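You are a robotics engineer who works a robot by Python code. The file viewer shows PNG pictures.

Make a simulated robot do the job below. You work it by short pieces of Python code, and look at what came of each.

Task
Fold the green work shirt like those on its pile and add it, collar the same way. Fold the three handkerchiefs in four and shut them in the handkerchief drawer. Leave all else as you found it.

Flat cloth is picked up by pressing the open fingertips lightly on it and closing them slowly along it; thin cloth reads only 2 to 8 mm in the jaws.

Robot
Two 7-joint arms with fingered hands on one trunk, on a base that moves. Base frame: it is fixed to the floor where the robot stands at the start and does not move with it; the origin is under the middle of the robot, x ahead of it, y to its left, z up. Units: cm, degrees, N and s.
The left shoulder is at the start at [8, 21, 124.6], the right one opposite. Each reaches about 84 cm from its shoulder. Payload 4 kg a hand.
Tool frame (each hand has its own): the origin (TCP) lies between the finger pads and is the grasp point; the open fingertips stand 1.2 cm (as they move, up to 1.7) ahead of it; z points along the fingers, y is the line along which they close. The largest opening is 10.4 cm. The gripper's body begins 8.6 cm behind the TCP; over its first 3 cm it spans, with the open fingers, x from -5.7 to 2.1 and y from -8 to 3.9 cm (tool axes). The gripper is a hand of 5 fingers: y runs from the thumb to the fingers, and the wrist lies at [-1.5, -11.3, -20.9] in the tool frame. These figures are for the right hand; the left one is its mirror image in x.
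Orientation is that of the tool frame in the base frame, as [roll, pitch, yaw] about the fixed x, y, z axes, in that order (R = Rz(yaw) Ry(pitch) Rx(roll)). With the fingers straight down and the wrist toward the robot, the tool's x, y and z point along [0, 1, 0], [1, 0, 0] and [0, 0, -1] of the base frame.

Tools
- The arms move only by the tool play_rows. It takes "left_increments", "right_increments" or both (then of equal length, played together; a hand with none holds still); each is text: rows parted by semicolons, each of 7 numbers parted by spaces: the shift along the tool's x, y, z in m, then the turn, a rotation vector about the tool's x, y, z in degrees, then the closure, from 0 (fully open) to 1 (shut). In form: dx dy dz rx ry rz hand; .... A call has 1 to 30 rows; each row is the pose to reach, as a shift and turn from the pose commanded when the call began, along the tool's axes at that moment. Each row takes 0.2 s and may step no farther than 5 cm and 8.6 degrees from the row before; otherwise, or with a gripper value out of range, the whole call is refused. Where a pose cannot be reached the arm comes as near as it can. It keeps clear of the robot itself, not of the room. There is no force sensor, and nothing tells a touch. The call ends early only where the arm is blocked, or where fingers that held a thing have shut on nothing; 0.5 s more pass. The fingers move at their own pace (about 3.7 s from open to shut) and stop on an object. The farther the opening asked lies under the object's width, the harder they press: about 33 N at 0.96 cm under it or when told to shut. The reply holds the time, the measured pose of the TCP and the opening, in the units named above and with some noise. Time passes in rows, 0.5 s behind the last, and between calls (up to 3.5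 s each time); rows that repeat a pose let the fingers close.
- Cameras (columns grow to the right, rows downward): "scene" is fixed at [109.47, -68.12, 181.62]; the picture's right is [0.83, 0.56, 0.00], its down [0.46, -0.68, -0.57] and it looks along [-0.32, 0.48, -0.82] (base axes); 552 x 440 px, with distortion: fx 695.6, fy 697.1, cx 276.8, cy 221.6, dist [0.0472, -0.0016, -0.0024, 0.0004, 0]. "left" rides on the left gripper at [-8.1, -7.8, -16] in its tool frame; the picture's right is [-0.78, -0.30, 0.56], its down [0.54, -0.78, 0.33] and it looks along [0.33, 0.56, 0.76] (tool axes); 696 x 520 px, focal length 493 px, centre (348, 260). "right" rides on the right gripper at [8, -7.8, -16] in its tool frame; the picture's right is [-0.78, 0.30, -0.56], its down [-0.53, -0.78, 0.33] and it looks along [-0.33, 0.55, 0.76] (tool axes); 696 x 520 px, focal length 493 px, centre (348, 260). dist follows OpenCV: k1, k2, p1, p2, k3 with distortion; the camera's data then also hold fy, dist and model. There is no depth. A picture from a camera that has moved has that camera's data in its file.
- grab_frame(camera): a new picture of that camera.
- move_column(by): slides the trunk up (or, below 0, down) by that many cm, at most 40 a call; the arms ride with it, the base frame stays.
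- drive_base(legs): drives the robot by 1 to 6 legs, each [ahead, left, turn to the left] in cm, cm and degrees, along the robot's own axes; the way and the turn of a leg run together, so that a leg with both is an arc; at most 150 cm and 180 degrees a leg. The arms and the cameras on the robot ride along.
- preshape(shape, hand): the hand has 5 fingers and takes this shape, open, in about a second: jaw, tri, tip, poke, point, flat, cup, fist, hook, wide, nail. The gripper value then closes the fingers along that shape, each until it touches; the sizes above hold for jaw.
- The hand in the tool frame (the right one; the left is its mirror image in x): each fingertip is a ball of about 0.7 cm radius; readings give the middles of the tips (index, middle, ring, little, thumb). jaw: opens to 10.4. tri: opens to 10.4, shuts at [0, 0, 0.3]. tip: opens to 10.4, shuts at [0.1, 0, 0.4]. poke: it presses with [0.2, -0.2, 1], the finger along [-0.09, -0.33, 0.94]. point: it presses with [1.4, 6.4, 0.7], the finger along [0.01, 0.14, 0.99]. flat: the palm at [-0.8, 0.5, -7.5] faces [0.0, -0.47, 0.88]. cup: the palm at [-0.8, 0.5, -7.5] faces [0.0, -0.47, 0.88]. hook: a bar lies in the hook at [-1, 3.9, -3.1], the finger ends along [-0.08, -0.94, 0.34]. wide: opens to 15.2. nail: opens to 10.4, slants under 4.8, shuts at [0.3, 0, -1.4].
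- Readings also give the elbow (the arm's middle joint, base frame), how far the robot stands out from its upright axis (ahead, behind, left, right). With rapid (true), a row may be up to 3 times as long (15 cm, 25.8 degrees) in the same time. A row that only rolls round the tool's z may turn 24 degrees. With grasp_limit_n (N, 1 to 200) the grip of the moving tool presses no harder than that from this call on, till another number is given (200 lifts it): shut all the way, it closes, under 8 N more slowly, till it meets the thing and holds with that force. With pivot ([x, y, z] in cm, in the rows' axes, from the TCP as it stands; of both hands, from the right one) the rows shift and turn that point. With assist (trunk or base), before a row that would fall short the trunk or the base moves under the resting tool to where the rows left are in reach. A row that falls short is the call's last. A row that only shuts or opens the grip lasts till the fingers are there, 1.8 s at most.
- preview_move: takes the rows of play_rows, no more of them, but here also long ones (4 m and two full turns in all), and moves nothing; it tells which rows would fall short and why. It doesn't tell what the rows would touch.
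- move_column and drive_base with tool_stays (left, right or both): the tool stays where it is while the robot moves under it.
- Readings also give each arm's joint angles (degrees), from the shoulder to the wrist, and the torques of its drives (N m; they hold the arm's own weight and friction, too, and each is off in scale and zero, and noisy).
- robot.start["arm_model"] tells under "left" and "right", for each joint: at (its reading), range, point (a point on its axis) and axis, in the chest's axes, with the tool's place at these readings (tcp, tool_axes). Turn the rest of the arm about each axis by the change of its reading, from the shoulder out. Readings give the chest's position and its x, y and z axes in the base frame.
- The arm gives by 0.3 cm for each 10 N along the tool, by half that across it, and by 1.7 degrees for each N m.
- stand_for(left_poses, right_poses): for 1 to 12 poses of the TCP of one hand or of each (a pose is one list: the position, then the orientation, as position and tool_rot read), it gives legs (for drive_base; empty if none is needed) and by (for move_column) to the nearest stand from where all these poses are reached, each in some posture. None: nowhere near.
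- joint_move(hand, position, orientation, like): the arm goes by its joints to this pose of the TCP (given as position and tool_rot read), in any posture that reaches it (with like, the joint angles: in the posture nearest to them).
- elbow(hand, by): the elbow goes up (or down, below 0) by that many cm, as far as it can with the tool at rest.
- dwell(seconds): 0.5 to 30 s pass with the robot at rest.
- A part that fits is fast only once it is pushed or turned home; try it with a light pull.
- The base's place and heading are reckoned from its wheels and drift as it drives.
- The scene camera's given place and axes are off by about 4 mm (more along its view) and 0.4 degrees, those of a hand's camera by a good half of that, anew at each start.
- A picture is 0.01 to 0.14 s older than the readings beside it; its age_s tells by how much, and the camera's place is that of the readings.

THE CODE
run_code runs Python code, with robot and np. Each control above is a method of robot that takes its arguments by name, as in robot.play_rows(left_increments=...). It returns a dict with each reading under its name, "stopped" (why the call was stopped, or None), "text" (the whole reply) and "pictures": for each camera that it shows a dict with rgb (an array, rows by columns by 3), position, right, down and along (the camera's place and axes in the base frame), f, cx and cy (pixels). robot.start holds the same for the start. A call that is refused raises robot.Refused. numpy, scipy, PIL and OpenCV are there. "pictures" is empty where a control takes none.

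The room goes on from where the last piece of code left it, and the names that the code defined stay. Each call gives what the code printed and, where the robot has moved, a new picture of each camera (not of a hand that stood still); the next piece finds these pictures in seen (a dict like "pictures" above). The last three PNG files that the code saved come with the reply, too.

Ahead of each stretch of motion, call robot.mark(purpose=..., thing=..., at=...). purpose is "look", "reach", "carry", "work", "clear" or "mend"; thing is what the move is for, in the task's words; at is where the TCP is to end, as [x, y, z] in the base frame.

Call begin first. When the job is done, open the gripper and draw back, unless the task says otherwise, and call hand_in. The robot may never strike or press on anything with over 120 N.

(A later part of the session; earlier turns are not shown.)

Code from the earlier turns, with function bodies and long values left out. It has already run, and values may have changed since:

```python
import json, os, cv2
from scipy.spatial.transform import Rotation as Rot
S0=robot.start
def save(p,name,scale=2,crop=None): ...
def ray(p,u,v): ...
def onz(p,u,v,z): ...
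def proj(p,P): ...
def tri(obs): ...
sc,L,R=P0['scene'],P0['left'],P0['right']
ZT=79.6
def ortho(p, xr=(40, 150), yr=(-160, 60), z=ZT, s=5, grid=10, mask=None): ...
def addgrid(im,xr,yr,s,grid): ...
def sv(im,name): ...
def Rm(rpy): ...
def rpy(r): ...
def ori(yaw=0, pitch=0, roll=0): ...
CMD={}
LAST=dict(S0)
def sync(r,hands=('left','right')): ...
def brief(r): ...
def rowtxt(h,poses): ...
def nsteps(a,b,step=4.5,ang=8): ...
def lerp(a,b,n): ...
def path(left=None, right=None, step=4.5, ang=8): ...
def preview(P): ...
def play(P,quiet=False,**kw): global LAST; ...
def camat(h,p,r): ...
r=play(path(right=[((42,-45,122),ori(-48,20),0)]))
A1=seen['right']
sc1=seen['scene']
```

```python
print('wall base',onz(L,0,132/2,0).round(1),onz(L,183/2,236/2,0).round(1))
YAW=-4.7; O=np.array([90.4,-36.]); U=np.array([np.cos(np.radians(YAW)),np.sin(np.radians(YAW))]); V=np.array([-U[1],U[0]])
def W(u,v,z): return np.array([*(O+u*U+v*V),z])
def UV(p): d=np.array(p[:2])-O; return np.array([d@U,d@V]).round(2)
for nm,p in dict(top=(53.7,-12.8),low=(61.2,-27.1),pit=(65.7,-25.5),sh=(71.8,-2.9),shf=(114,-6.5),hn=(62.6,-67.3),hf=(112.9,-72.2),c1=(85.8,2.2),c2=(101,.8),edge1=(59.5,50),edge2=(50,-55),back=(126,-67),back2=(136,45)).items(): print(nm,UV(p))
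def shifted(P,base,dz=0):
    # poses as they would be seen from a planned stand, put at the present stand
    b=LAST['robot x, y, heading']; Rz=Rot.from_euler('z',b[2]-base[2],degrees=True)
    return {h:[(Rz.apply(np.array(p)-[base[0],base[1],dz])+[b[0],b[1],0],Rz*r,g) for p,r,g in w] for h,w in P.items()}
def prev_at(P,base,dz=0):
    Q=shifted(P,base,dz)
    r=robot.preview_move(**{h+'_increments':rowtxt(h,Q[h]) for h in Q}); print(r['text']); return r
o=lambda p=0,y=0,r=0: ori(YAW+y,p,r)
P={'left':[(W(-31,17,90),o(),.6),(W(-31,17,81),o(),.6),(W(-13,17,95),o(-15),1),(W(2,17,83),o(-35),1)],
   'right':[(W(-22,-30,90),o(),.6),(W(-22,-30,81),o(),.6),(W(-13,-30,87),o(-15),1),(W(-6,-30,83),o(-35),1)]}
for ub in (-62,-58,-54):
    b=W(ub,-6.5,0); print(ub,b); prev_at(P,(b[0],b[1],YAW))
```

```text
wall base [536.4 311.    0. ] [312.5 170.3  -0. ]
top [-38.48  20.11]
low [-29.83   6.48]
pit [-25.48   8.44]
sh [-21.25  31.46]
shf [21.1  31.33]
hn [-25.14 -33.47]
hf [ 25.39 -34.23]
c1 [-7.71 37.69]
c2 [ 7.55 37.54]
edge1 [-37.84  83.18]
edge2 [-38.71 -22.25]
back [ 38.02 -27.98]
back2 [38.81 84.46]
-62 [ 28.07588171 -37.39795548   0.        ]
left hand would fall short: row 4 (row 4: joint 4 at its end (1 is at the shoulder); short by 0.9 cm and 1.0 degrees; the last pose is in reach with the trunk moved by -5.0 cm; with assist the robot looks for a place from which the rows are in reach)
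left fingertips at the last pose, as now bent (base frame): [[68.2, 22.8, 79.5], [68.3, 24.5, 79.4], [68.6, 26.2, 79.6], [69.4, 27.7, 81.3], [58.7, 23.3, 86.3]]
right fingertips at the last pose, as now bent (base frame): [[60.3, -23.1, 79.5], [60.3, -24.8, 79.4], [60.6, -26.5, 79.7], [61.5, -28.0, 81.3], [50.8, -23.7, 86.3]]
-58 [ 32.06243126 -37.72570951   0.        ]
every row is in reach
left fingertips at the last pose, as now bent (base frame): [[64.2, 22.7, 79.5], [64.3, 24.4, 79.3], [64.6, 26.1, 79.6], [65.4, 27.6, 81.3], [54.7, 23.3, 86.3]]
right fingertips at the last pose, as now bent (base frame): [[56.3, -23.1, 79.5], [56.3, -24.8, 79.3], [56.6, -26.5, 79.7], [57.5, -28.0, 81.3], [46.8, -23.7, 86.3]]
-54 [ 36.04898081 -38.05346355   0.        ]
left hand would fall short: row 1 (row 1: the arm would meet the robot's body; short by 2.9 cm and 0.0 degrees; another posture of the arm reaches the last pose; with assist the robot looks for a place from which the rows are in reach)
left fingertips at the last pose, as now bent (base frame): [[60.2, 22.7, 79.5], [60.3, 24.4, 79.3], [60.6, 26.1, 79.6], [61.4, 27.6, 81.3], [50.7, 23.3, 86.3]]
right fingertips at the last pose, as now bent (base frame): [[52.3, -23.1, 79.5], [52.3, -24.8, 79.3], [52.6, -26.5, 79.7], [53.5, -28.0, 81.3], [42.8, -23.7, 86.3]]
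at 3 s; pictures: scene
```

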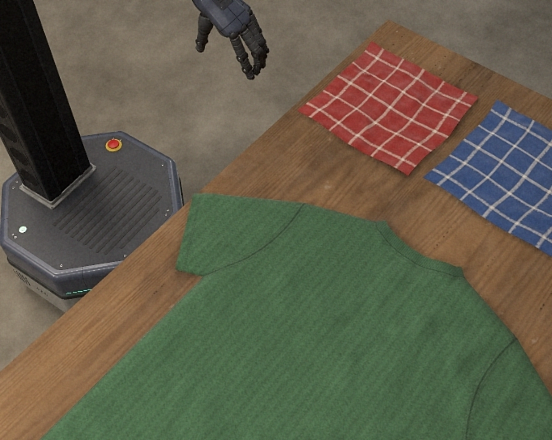

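```python
def legto(x,y,hd):
    b=LAST['robot x, y, heading']; dth=hd-b[2]; a=np.radians(b[2]+dth/2)
    d=np.array([x-b[0],y-b[1]]); k=np.sinc(np.radians(dth)/2/np.pi)
    return [float((d[0]*np.cos(a)+d[1]*np.sin(a))/k),float((-d[0]*np.sin(a)+d[1]*np.cos(a))/k),float(dth)]
def drive(x,y,hd,**kw):
    global LAST
    r=robot.drive_base(legs=[legto(x,y,hd)],**kw); LAST=r; sync(r); brief(r)
    if r['stopped']: print(r['text'])
    return r
def G(op): return float(np.clip(1-op/10.4,0,1))
b=W(-60,-6.5,0)
robot.mark(purpose='reach',thing='green work shirt, near sleeve and hem',at=W(-31,17,81).round(1).tolist())
r=drive(b[0],b[1],YAW)
print(r['pictures'].keys())
B1={c:robot.grab_frame(camera=c) for c in ('left','right')}
print(B1['left'].keys())
P=path(left=[(W(-31,17,88),o(),G(4.5))],right=[(W(-22,-30,88),o(),G(4.5))])
preview(P)
```

```text
t 5.8 stopped None base [30.44, -37.39, -5.1] chest [30.93, -37.41, 124.55]
  left [78.0, -33.8, 93.82] [-179.9, -0.1, 85.2] open 10.38 q [-17.4, 17.4, -7.4, 109.4, -12.6, -92.5, 20.7] elb [47.0, -19.4, 95.3]
  right [68.68, -85.56, 121.91] [160.0, -0.1, 37.2] open 10.38 q [85.0, 91.9, -56.6, 118.8, 50.2, -102.5, 65.0] elb [35.3, -88.8, 124.4]
dict_keys([])
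dict_keys(['stopped', 'text', 'taken', 'pictures'])
every row is in reach
left fingertips at the last pose, as now bent (base frame): [[66.5, -17.4, 87.7], [66.7, -15.8, 87.6], [67.0, -14.1, 88.0], [66.8, -12.6, 89.9], [54.9, -15.9, 87.8]]
right fingertips at the last pose, as now bent (base frame): [[71.8, -64.0, 87.8], [71.8, -65.7, 87.7], [71.7, -67.3, 88.1], [71.3, -68.8, 90.0], [60.1, -63.6, 87.9]]
at 6 s; pictures: scene, right, left
```

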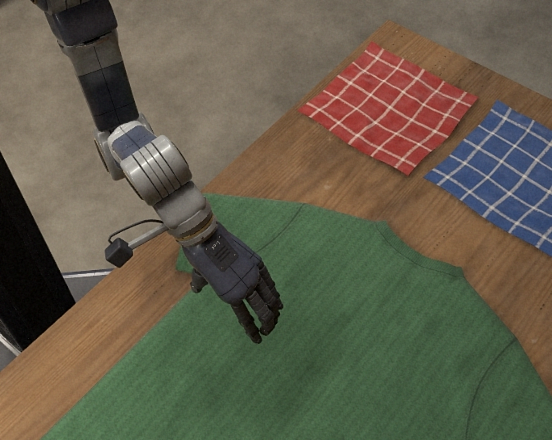

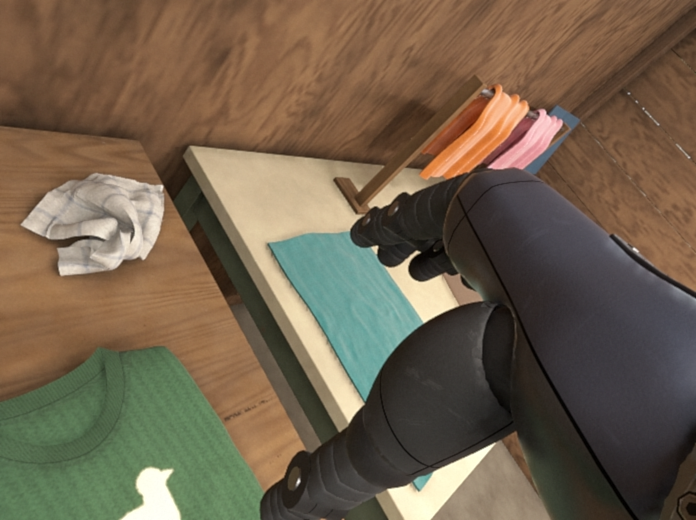

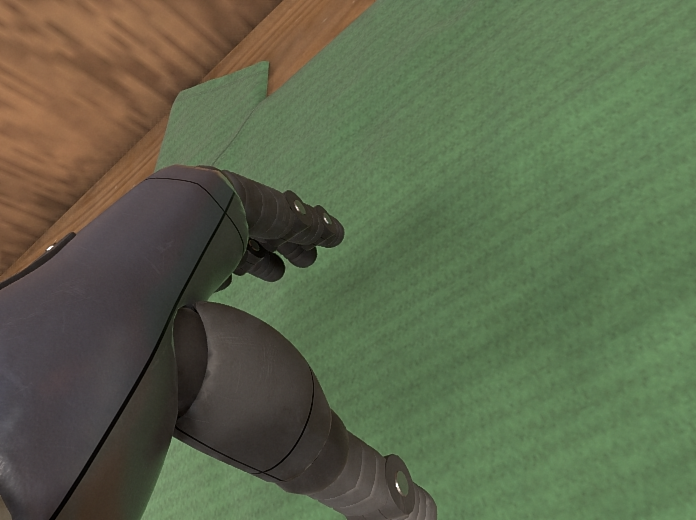

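```python
B1=dict(seen)
r=play(P)
print(r['left_fingertips'],r['right_fingertips'],r['left_joint torques'],r['right_joint torques'])
def grab(*cs): return {c:robot.grab_frame(camera=c)['pictures'][c] for c in cs}
def orthoUV(p,ur,vr,z=ZT,s=10,grid=5,off=(0,0)):
    H=int((ur[1]-ur[0])*s);Wd=int((vr[1]-vr[0])*s)
    us=ur[1]-(np.arange(H)+.5)/s; vs=vr[1]-(np.arange(Wd)+.5)/s
    A,B=np.meshgrid(us+off[0],vs+off[1],indexing='ij')
    X=np.c_[O+A.reshape(-1,1)*U+B.reshape(-1,1)*V,np.full(A.size,z)]
    uv,Z=proj(p,X); uv[Z<1]=-100
    if 'dist' in p:
        uv0,_=proj({k:v for k,v in p.items() if k!='dist'},X); uv[np.abs(uv0-uv).max(1)>40]=-100
    im=cv2.remap(p['rgb'],uv[:,0].reshape(H,Wd).astype('f4'),uv[:,1].reshape(H,Wd).astype('f4'),cv2.INTER_CUBIC)
    return addgrid(im,ur,vr,s,grid) if grid else im
C=grab('left','right')
sv(np.hstack([orthoUV(C['left'],(-45,5),(0,45),z=80,s=14),orthoUV(C['right'],(-45,5),(-55,-10),z=80,s=14)]),'a.png')
sv(np.hstack([orthoUV(B1['left'],(0,50),(-10,45),z=80,s=12),orthoUV(B1['right'],(-10,40),(-95,-45),z=80,s=12)]),'b.png')
```

```text
t 8.8 stopped None base [30.45, -37.39, -5.1] chest [30.75, -37.26, 124.61]
  left [60.86, -16.43, 88.1] [-179.9, -0.1, 85.2] open 4.53 q [-3.6, -38.6, 14.6, 136.9, 13.5, -62.3, -7.2] elb [20.3, -14.49, 102.4]
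  right [66.04, -64.14, 88.09] [179.9, 0.0, 85.4] open 4.47 q [92.7, 58.0, -121.9, 124.8, 18.0, -60.4, 51.3] elb [31.8, -84.3, 109.6]
[[-0.63, 2.93, 0.44], [1.08, 3.0, 0.32], [2.72, 3.0, 0.01], [4.38, 3.23, -1.24], [0.04, -3.01, 0.27]] [[0.54, 2.86, 0.38], [-1.11, 3.01, 0.43], [-2.7, 3.1, -0.03], [-4.38, 3.32, -1.19], [0.0, -2.99, 0.28]] [0.1, -1.79, 0.65, 7.01, -0.01, 0.73, 0.03] [0.21, 8.25, 2.34, 5.0, -0.54, 0.54, 0.0]
at 9 s; pictures: scene, right, left, a.png, b.png
```

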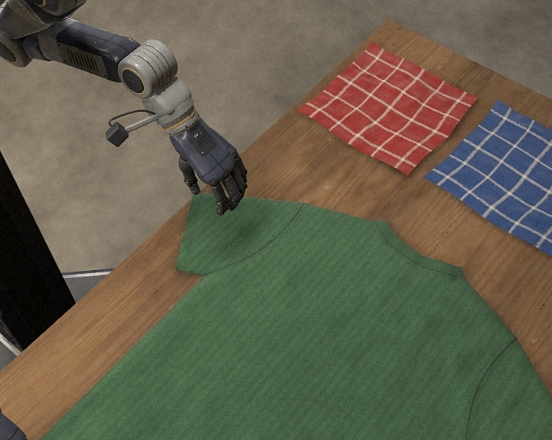

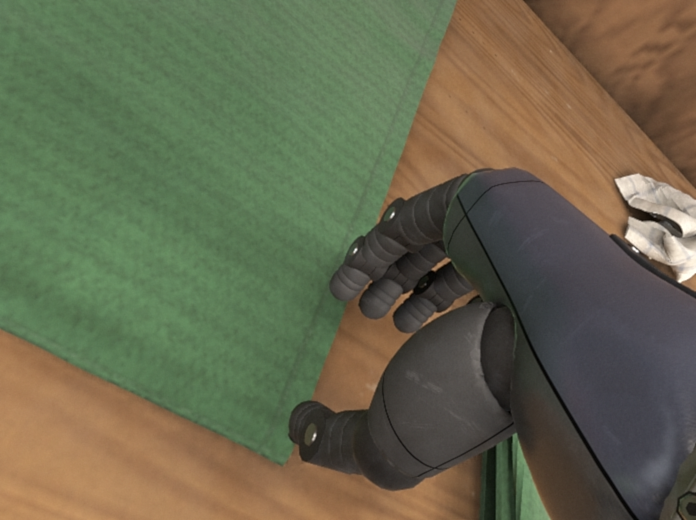

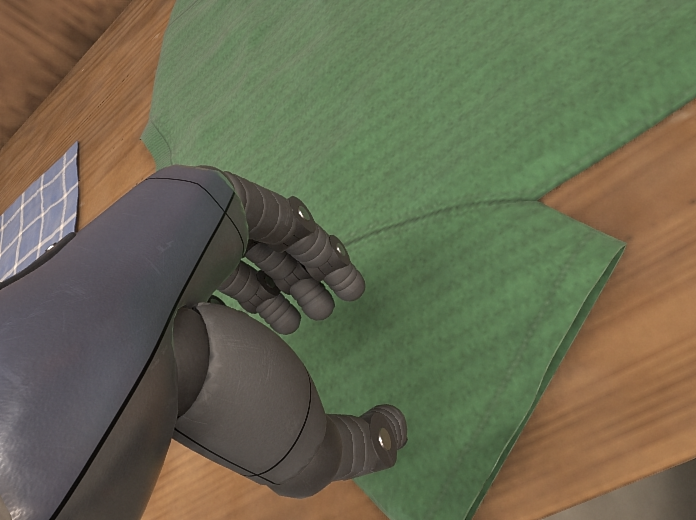

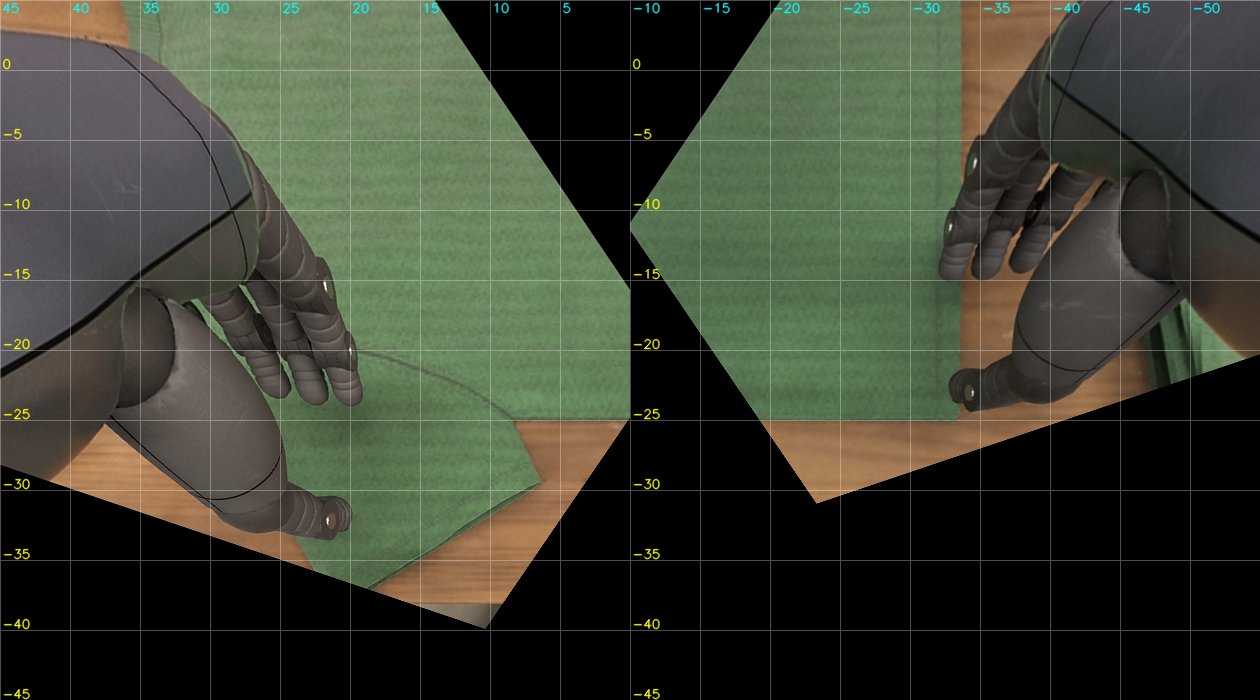

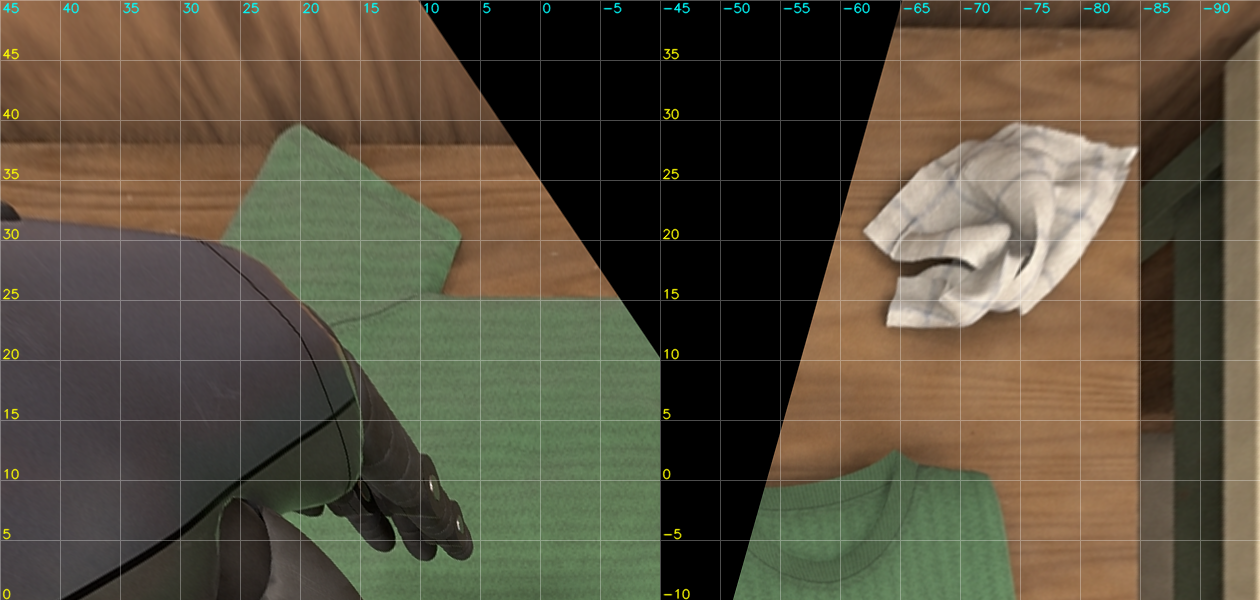

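```python
def fk(h,q):
    m=S0['arm_model'][h]; Rr=Rot.identity(); t=np.zeros(3); axes=[];pts=[]
    for i in range(7):
        a=np.array(m['axis'][i]);a/=np.linalg.norm(a);p=np.array(m['point'][i])
        aw=Rr.apply(a);pw=Rr.apply(p)+t; axes.append(aw);pts.append(pw)
        Ri=Rot.from_rotvec(aw*np.radians(q[i]-m['at'][i])); t=Ri.apply(t-pw)+pw; Rr=Ri*Rr
    tcp=Rr.apply(m['tcp'])+t; TA=Rr.apply(np.array(m['tool_axes']))
    return tcp,TA,np.array(axes),np.array(pts)
def Jz(h,q):
    tcp,TA,ax,pt=fk(h,q); return np.cross(ax,(tcp-pt)/100)
def rep(r):
    for h in ('left','right'):
        print(h,'cmd z %.2f'%CMD[h][0][2],'pos',UV(r[h+'_position']),r[h+'_position'][2],'op',r[h+'_opening'],'tq',r[h+'_joint torques'],'tipz',[t[2] for t in r[h+'_fingertips']])
gl=(-32,17.5); gr=(-21.2,-30.3)
r=play(path(left=[(W(*gl,83),o(1),G(4.5)),(W(*gl,81.3),o(1),G(4.5))],right=[(W(*gr,83),o(1),G(4.5)),(W(*gr,81.3),o(1),G(4.5))],step=2.5),quiet=True); rep(r)
for h in ('left','right'): print(Jz(h,r[h+'_joint angles'])[:,2].round(2))
for z in (80.9,80.6):
    r=play(path(left=[(W(*gl,z),o(1),G(4.5))],right=[(W(*gr,z),o(1),G(4.5))]),quiet=True); rep(r)
```

```text
left cmd z 81.30 pos [-32.06  17.6 ] 81.4 op 4.56 tq [-0.09, -2.5, 0.93, 6.67, -0.13, 0.46, -0.02] tipz [0.39, 0.32, 0.01, -1.24, 0.37]
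right cmd z 81.30 pos [-21.19 -30.3 ] 81.44 op 4.5 tq [0.11, 7.63, 1.96, 5.88, -0.6, 0.57, 0.07] tipz [0.38, 0.43, -0.03, -1.17, 0.28]
[-0.    0.19  0.03  0.41  0.03  0.11  0.01]
[ 0.    0.    0.24  0.31 -0.06  0.08  0.01]
left cmd z 80.90 pos [-32.06  17.58] 81.4 op 4.47 tq [0.45, -3.82, 0.52, 3.14, -0.49, -0.08, -0.1] tipz [0.39, 0.32, 0.01, -1.24, 0.43]
right cmd z 80.90 pos [-21.19 -30.28] 81.31 op 4.53 tq [-0.52, 7.44, 1.17, 3.13, -0.11, 0.06, -0.08] tipz [0.38, 0.43, -0.03, -1.17, 0.28]
left cmd z 80.60 pos [-32.03  17.56] 81.37 op 4.56 tq [0.43, -4.45, 0.41, 0.9, -0.65, -0.38, -0.15] tipz [0.39, 0.32, 0.01, -1.24, 0.43]
right cmd z 80.60 pos [-21.22 -30.22] 81.32 op 4.5 tq [-0.45, 7.49, 0.2, 1.21, 0.12, -0.29, -0.13] tipz [0.38, 0.43, -0.03, -1.17, 0.28]
at 11 s; pictures: scene, right, left
```

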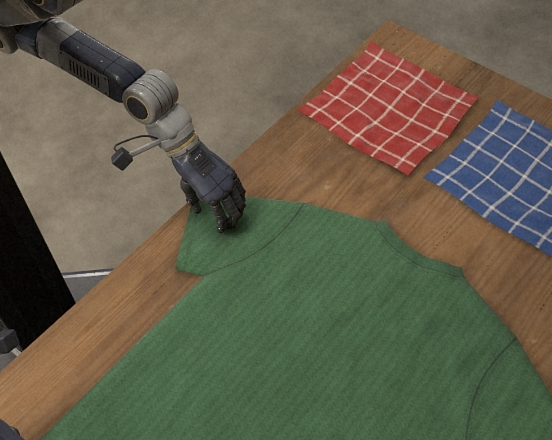

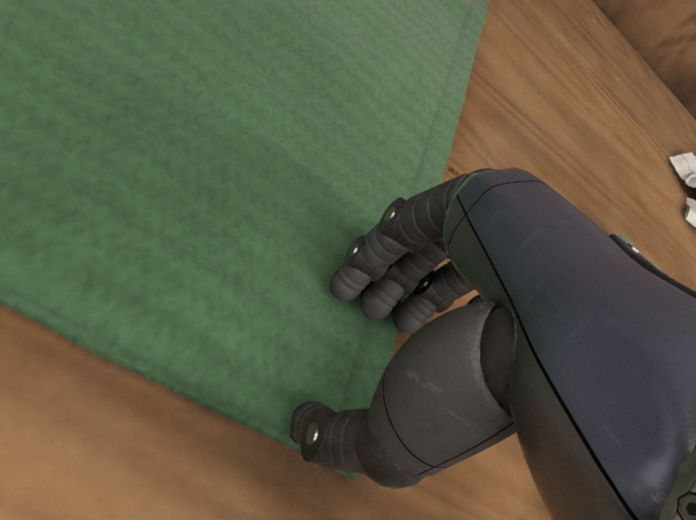

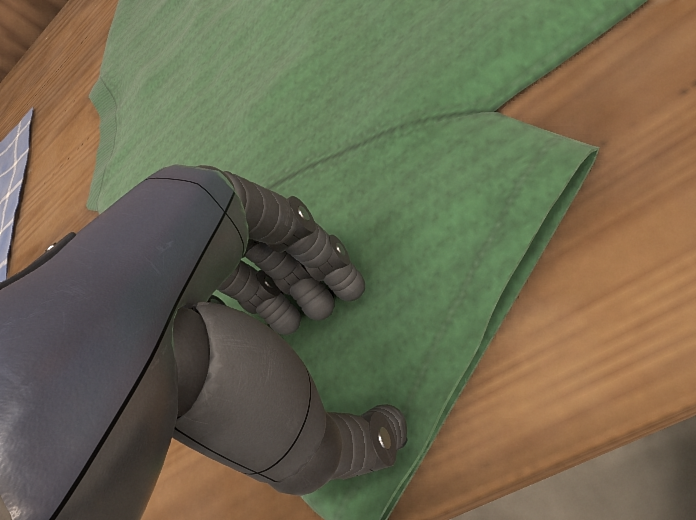

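```python
ZT=79.95
def pinch_rows(h,op0,z,keep=1,op1=0.0,d=0.45,hold=2,n=None):
    # close along the surface; keep=+1: the fingers stay in place, -1: the thumb stays, 0: both move
    p0,r0,_=CMD[h]; y=r0.apply([0,1,0]); y[2]=0; y/=np.linalg.norm(y)
    n=n or int(np.ceil((op0-op1)/d)); out=[]
    for k in range(1,n+1):
        op=op0+(op1-op0)*k/n; p=p0+keep*y*(op0-max(op,0.6))/2; p[2]=z
        out.append((p,r0,G(op)))
    return out+[out[-1]]*hold
robot.mark(purpose='work',thing='green work shirt, fold near side in',at=W(2,17.5,83).round(1).tolist())
r=play({h:pinch_rows(h,4.5,81.05) for h in ('left','right')},quiet=True); rep(r)
D=grab('left','right'); sv(np.hstack([D['left']['rgb'],D['right']['rgb']]),'a.png')
r=play(path(left=[(W(-29.5,17.5,85),o(0),1)],right=[(W(-18.8,-30.3,83.5),o(0),1)],step=1.2),quiet=True); rep(r)
```

```text
left cmd z 81.05 pos [-30.09  17.63] 81.27 op 0.45 tq [-0.39, -3.11, 0.13, 5.18, 0.13, 0.16, -0.01] tipz [0.42, 0.22, -0.11, -1.15, -0.17]
right cmd z 81.05 pos [-19.31 -30.23] 81.36 op 0.24 tq [-0.02, 7.54, 1.9, 3.55, -0.51, 0.16, -0.05] tipz [0.41, 0.36, 0.01, -1.2, -0.02]
left cmd z 85.00 pos [-29.57  17.59] 85.02 op 0.33 tq [-0.13, -1.45, 0.84, 7.15, 0.09, 0.73, 0.0] tipz [0.34, 0.24, 0.0, -1.16, -0.16]
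right cmd z 83.50 pos [-18.78 -30.3 ] 83.6 op 0.21 tq [0.15, 7.65, 2.45, 5.0, -0.63, 0.51, 0.03] tipz [0.44, 0.24, -0.04, -1.16, -0.02]
at 16 s; pictures: scene, right, left, a.png
```

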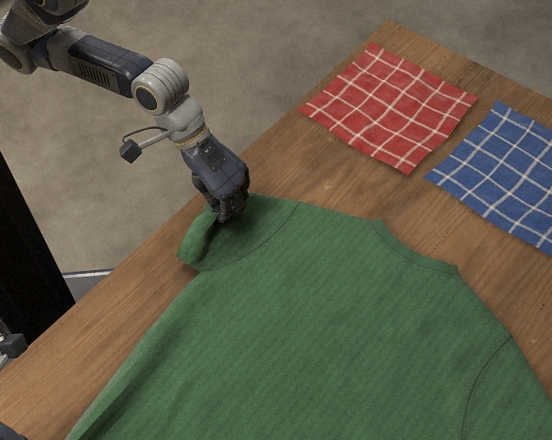

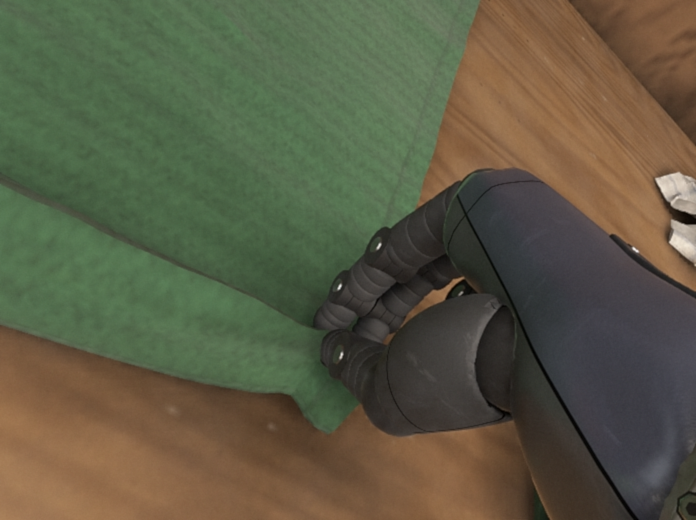

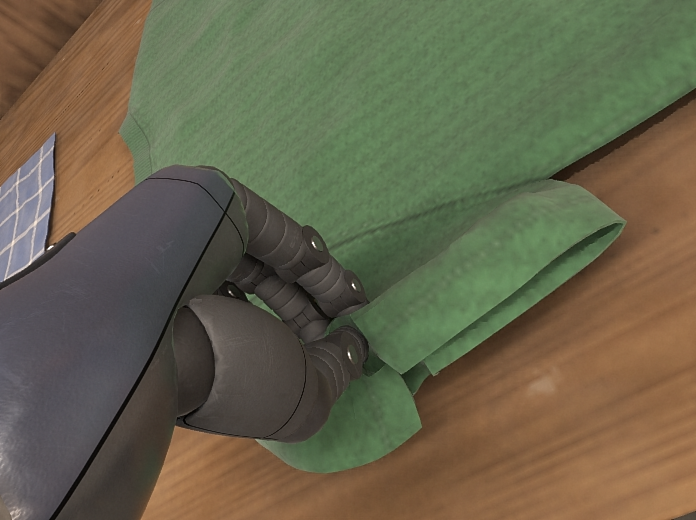

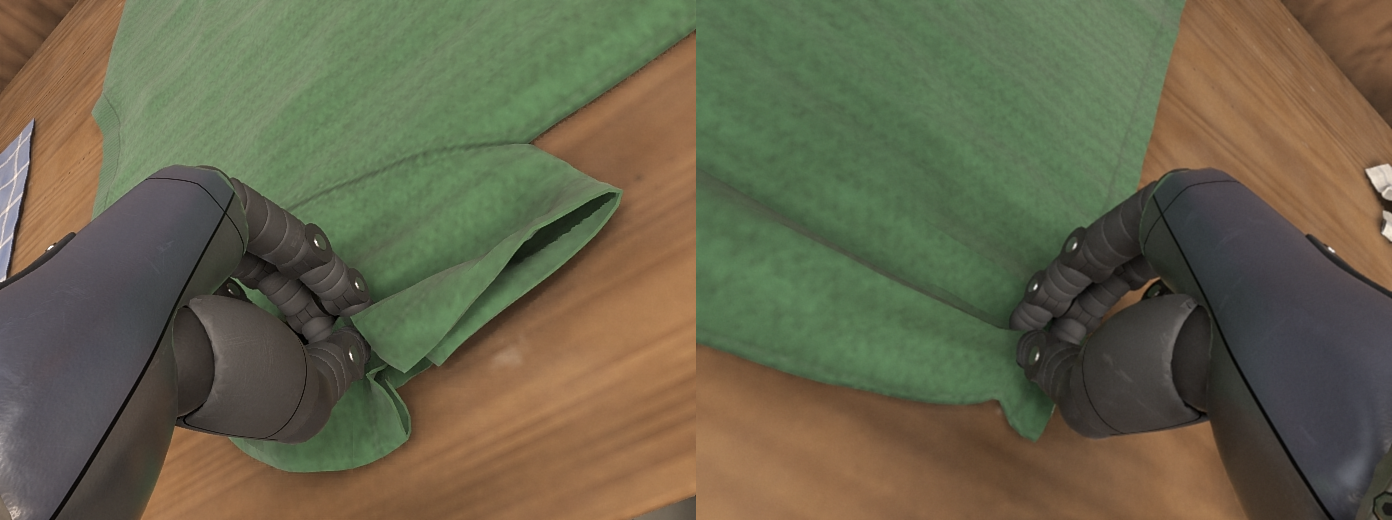

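```python
E=dict(seen)
sv(np.hstack([orthoUV(sc1,(-42,40),(-30,45),z=80.3,s=9),orthoUV(E['scene'],(-42,40),(-30,45),z=80.3,s=9)]),'a.png')
sv(np.hstack([orthoUV(E['left'],(-45,5),(0,45),z=80.3,s=14),orthoUV(E['right'],(-35,15),(-55,-10),z=80.3,s=14)]),'b.png')
```

```text
at 16 s; pictures: a.png, b.png
```

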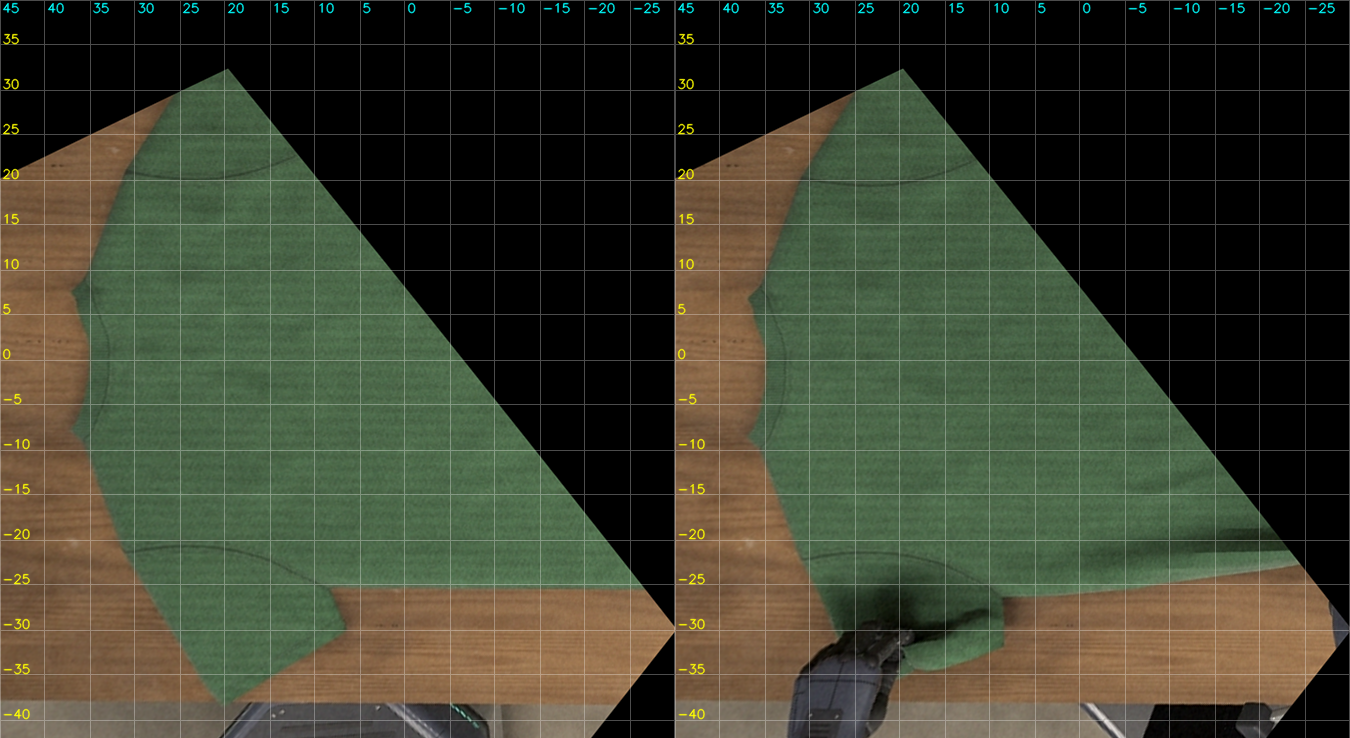

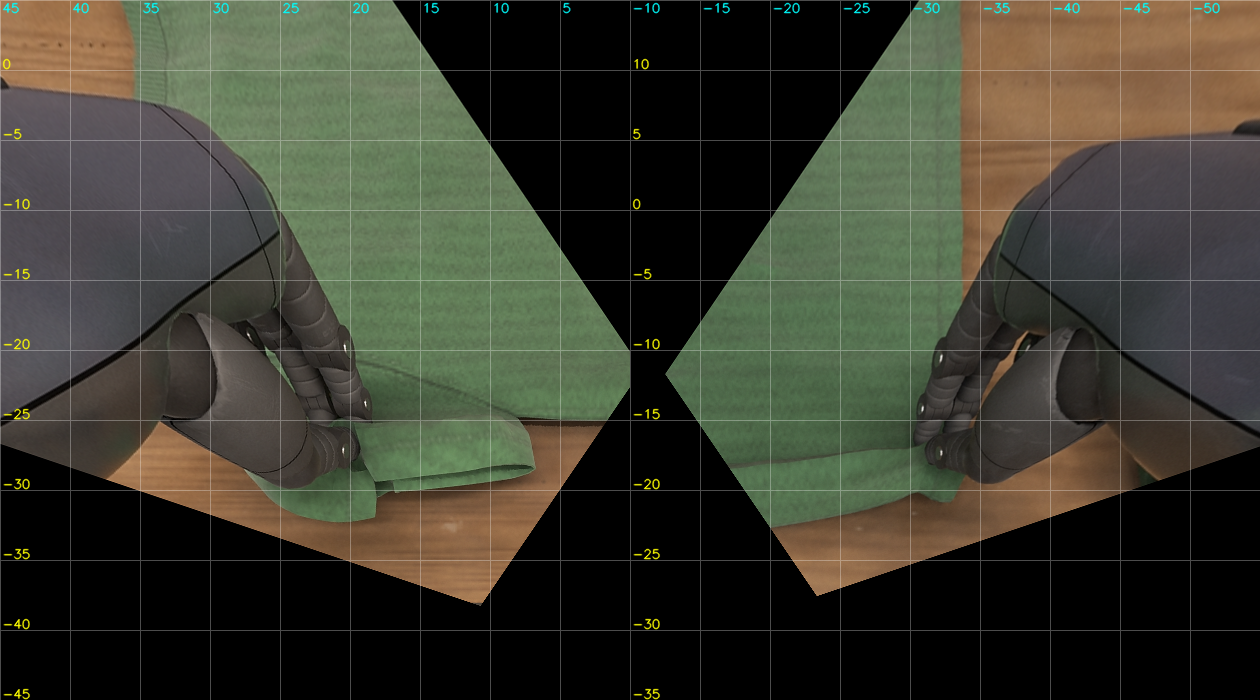

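```python
Rb=B1['right']
print(tri([(A1,294.3,192.5),(Rb,166,347)]),tri([(A1,262.5,185),(Rb,103,348)]),tri([(A1,306,246),(Rb,174,470)]))
sv(np.hstack([orthoUV(A1,(-42,8),(-85,-40),z=82.8,s=15),orthoUV(Rb,(-42,8),(-85,-40),z=82.8,s=15)]),'a.png')
```

```text
(array([  83.92, -106.53,   82.45]), array([0.04, 0.04])) (array([  86.84, -100.31,   81.22]), array([0.02, 0.02])) (array([ 70.72, -99.83,  82.72]), array([0.03, 0.03]))
at 16 s; pictures: a.png
```

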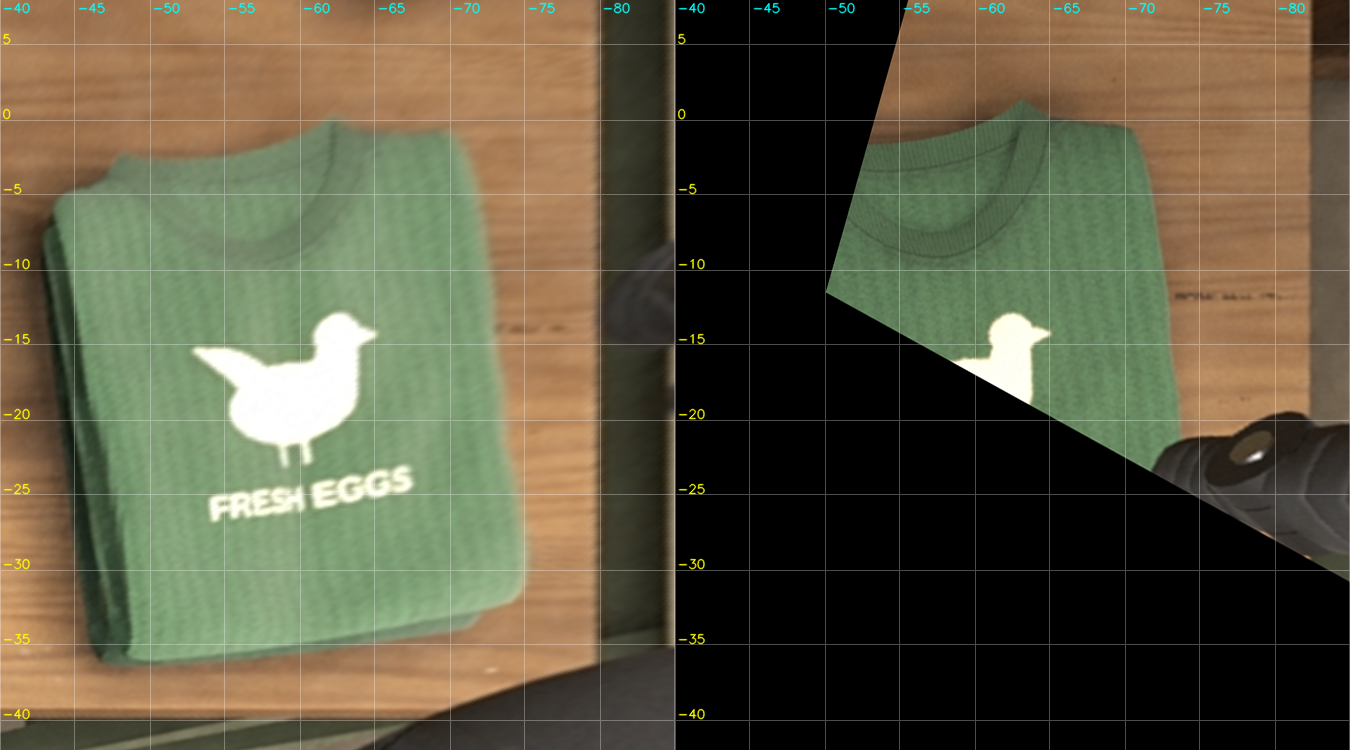

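```python
def spline(keys,n):
    # keys: rows of numbers; smooth curve through them, n samples after the first
    from scipy.interpolate import CubicSpline
    K=np.array(keys,float); t=np.linspace(0,1,len(K)); return CubicSpline(t,K,bc_type='natural')(np.arange(1,n+1)/n)
n=16
kl=spline([(-29.5,17.5,85,0),(-23,17.5,90.5,-8),(-14,17.5,92.5,-20),(-5,17.5,89.5,-32),(0.5,17.5,84,-42)],n)
kr=spline([(-18.8,-30.3,83.5,0),(-16.5,-30.3,85,-12),(-13.5,-30.3,85.8,-28),(-10.5,-30.3,85.2,-44),(-8,-30.3,83.6,-55)],n)
P={'left':[(W(*k[:3]),o(k[3]),1) for k in kl],'right':[(W(*k[:3]),o(k[3]),1) for k in kr]}
pv=preview(P)
```

```text
every row is in reach
left fingertips at the last pose, as now bent (base frame): [[92.6, -19.1, 83.1], [92.8, -17.3, 83.4], [92.7, -15.8, 83.8], [93.7, -14.3, 84.6], [92.6, -18.4, 84.0]]
right fingertips at the last pose, as now bent (base frame): [[80.2, -64.9, 82.6], [80.1, -66.5, 82.9], [79.9, -68.2, 83.4], [80.8, -69.9, 84.0], [79.9, -65.5, 83.7]]
at 17 s; pictures: scene
```

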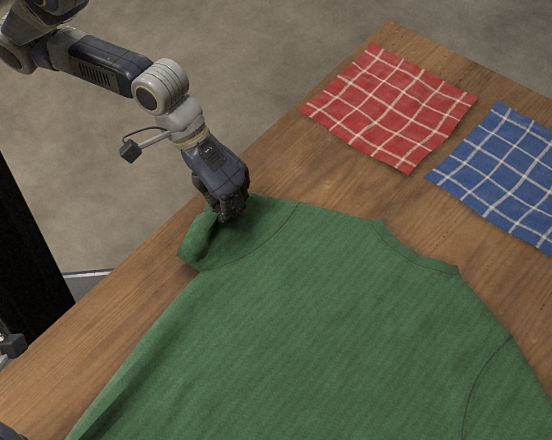

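```python
r=play(P); rep(r)
F=grab('scene','left','right')
sv(np.hstack([orthoUV(F['scene'],(-42,40),(-30,45),z=80.8,s=9),orthoUV(F['right'],(-42,40),(-50,25),z=80.8,s=9)]),'a.png')
```

```text
t 21.0 stopped None base [30.45, -37.39, -5.1] chest [31.09, -37.25, 124.6]
  left [92.43, -18.48, 83.99] [-138.2, -0.1, 85.1] open 0.12 q [3.8, 71.0, 11.7, 4.6, -11.8, -80.1, -4.7] elb [68.1, -17.8, 113.0]
  right [80.01, -65.6, 83.7] [-125.1, 0.1, 85.3] open 0.18 q [19.4, 68.3, -84.6, 27.3, 77.7, -90.8, 8.7] elb [61.4, -72.0, 113.4]
left cmd z 84.00 pos [ 0.59 17.63] 83.99 op 0.12 tq [-0.24, 15.62, 0.18, 6.43, -0.06, -0.08, -0.01] tipz [0.47, 0.3, -0.01, -1.1, -0.18]
right cmd z 83.60 pos [ -7.93 -30.35] 83.7 op 0.18 tq [0.21, 18.79, 1.08, 1.67, -0.11, -0.25, 0.02] tipz [0.48, 0.35, -0.04, -1.16, -0.07]
at 21 s; pictures: scene, right, left, a.png
```

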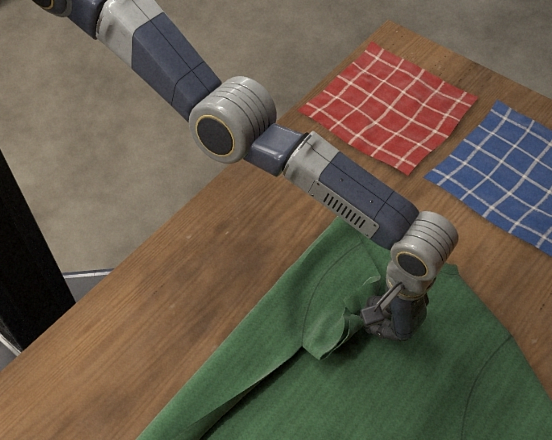

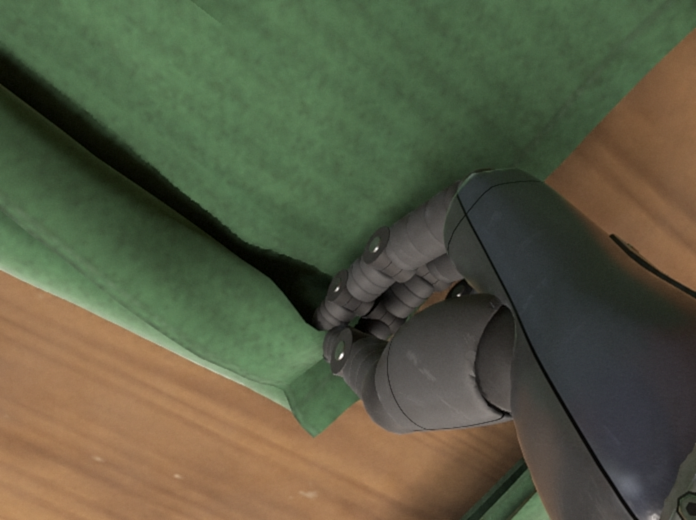

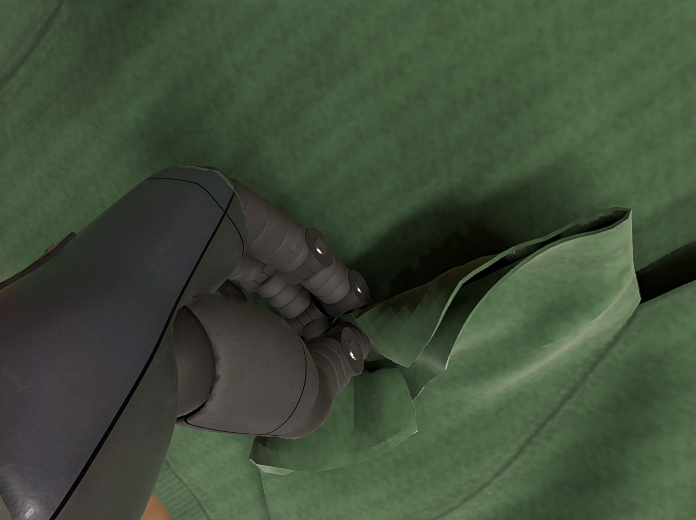

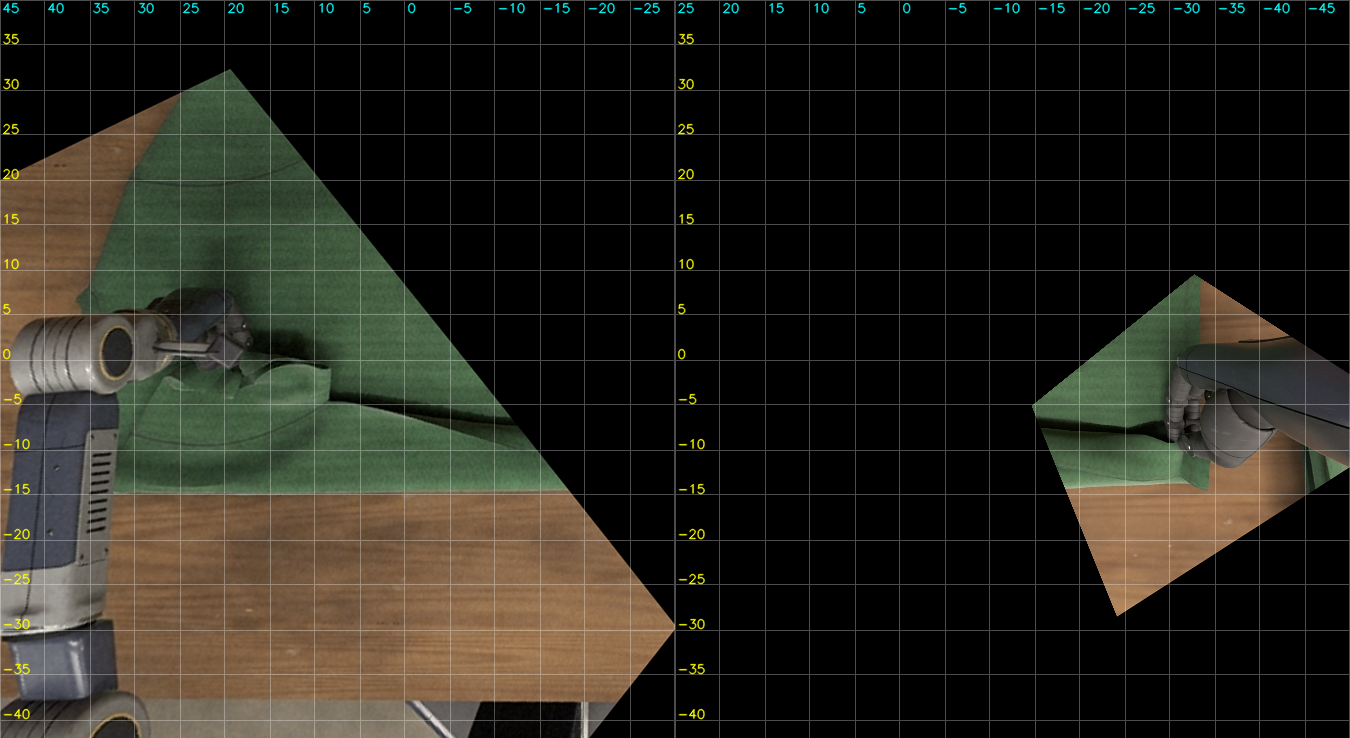

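```python
robot.mark(purpose='clear',thing='green work shirt',at=W(1,17.5,84).round(1).tolist())
P={'left':lerp(tuple(CMD['left']),(W(1.0,17.5,84),o(-36),G(4.5)),8),'right':lerp(tuple(CMD['right']),(W(-7.2,-30.3,84.0),o(-45),G(4.5)),8)}
r=play(P,quiet=True); rep(r)
```

```text
left cmd z 84.00 pos [ 0.85 17.65] 84.05 op 4.38 tq [-0.61, 15.59, -0.11, 6.08, 0.01, 0.07, 0.08] tipz [0.32, 0.43, 0.06, -1.16, 0.28]
right cmd z 84.00 pos [ -7.17 -30.27] 84.13 op 4.5 tq [0.01, 17.53, 2.22, 1.9, 0.05, -0.11, 0.02] tipz [0.41, 0.35, -0.01, -1.2, 0.28]
at 24 s; pictures: scene, right, left
```

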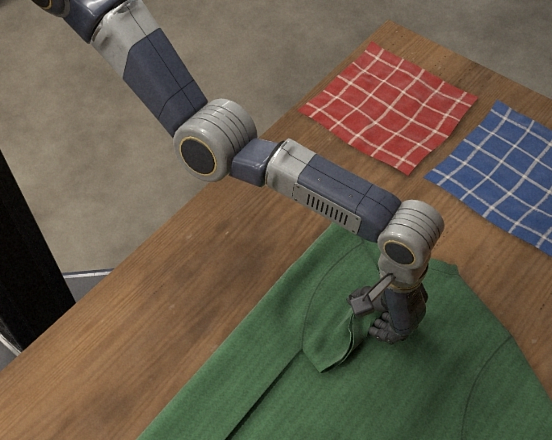

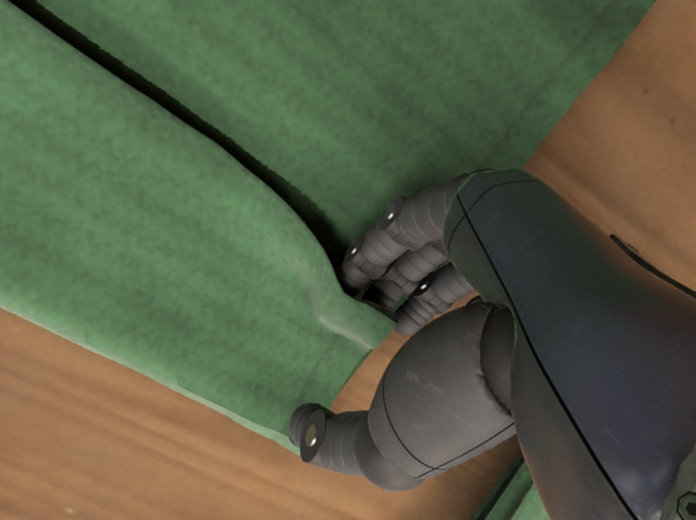

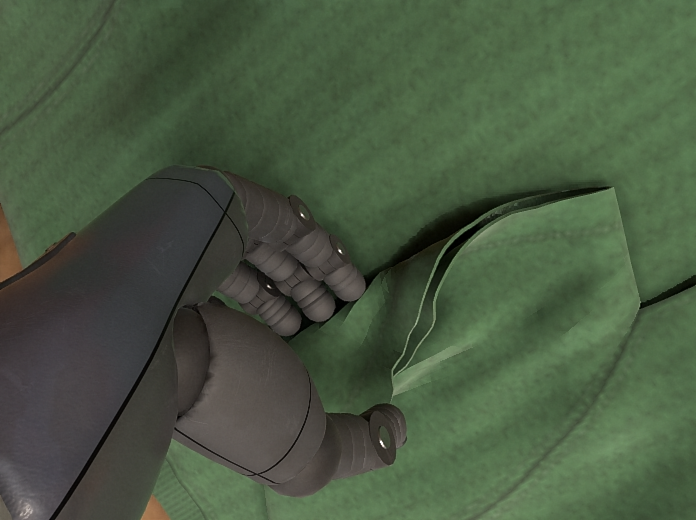

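```python
F=dict(seen)
sv(np.hstack([orthoUV(F['scene'],(-20,15),(0,40),z=81.3,s=17),orthoUV(F['left'],(-20,15),(0,40),z=81.3,s=17)]),'a.png')
save(F['scene'],'b.png',6,(290,230,440,390))
print(tri([(F['scene'],320,372),(F['left'],612,187)]),tri([(F['scene'],301,348),(F['left'],640,305)]))
```

```text
(array([ 91.49, -29.38,  81.07]), array([0.14, 0.14])) (array([ 86.86, -27.47,  80.32]), array([0.24, 0.24]))
at 24 s; pictures: a.png, b.png
```

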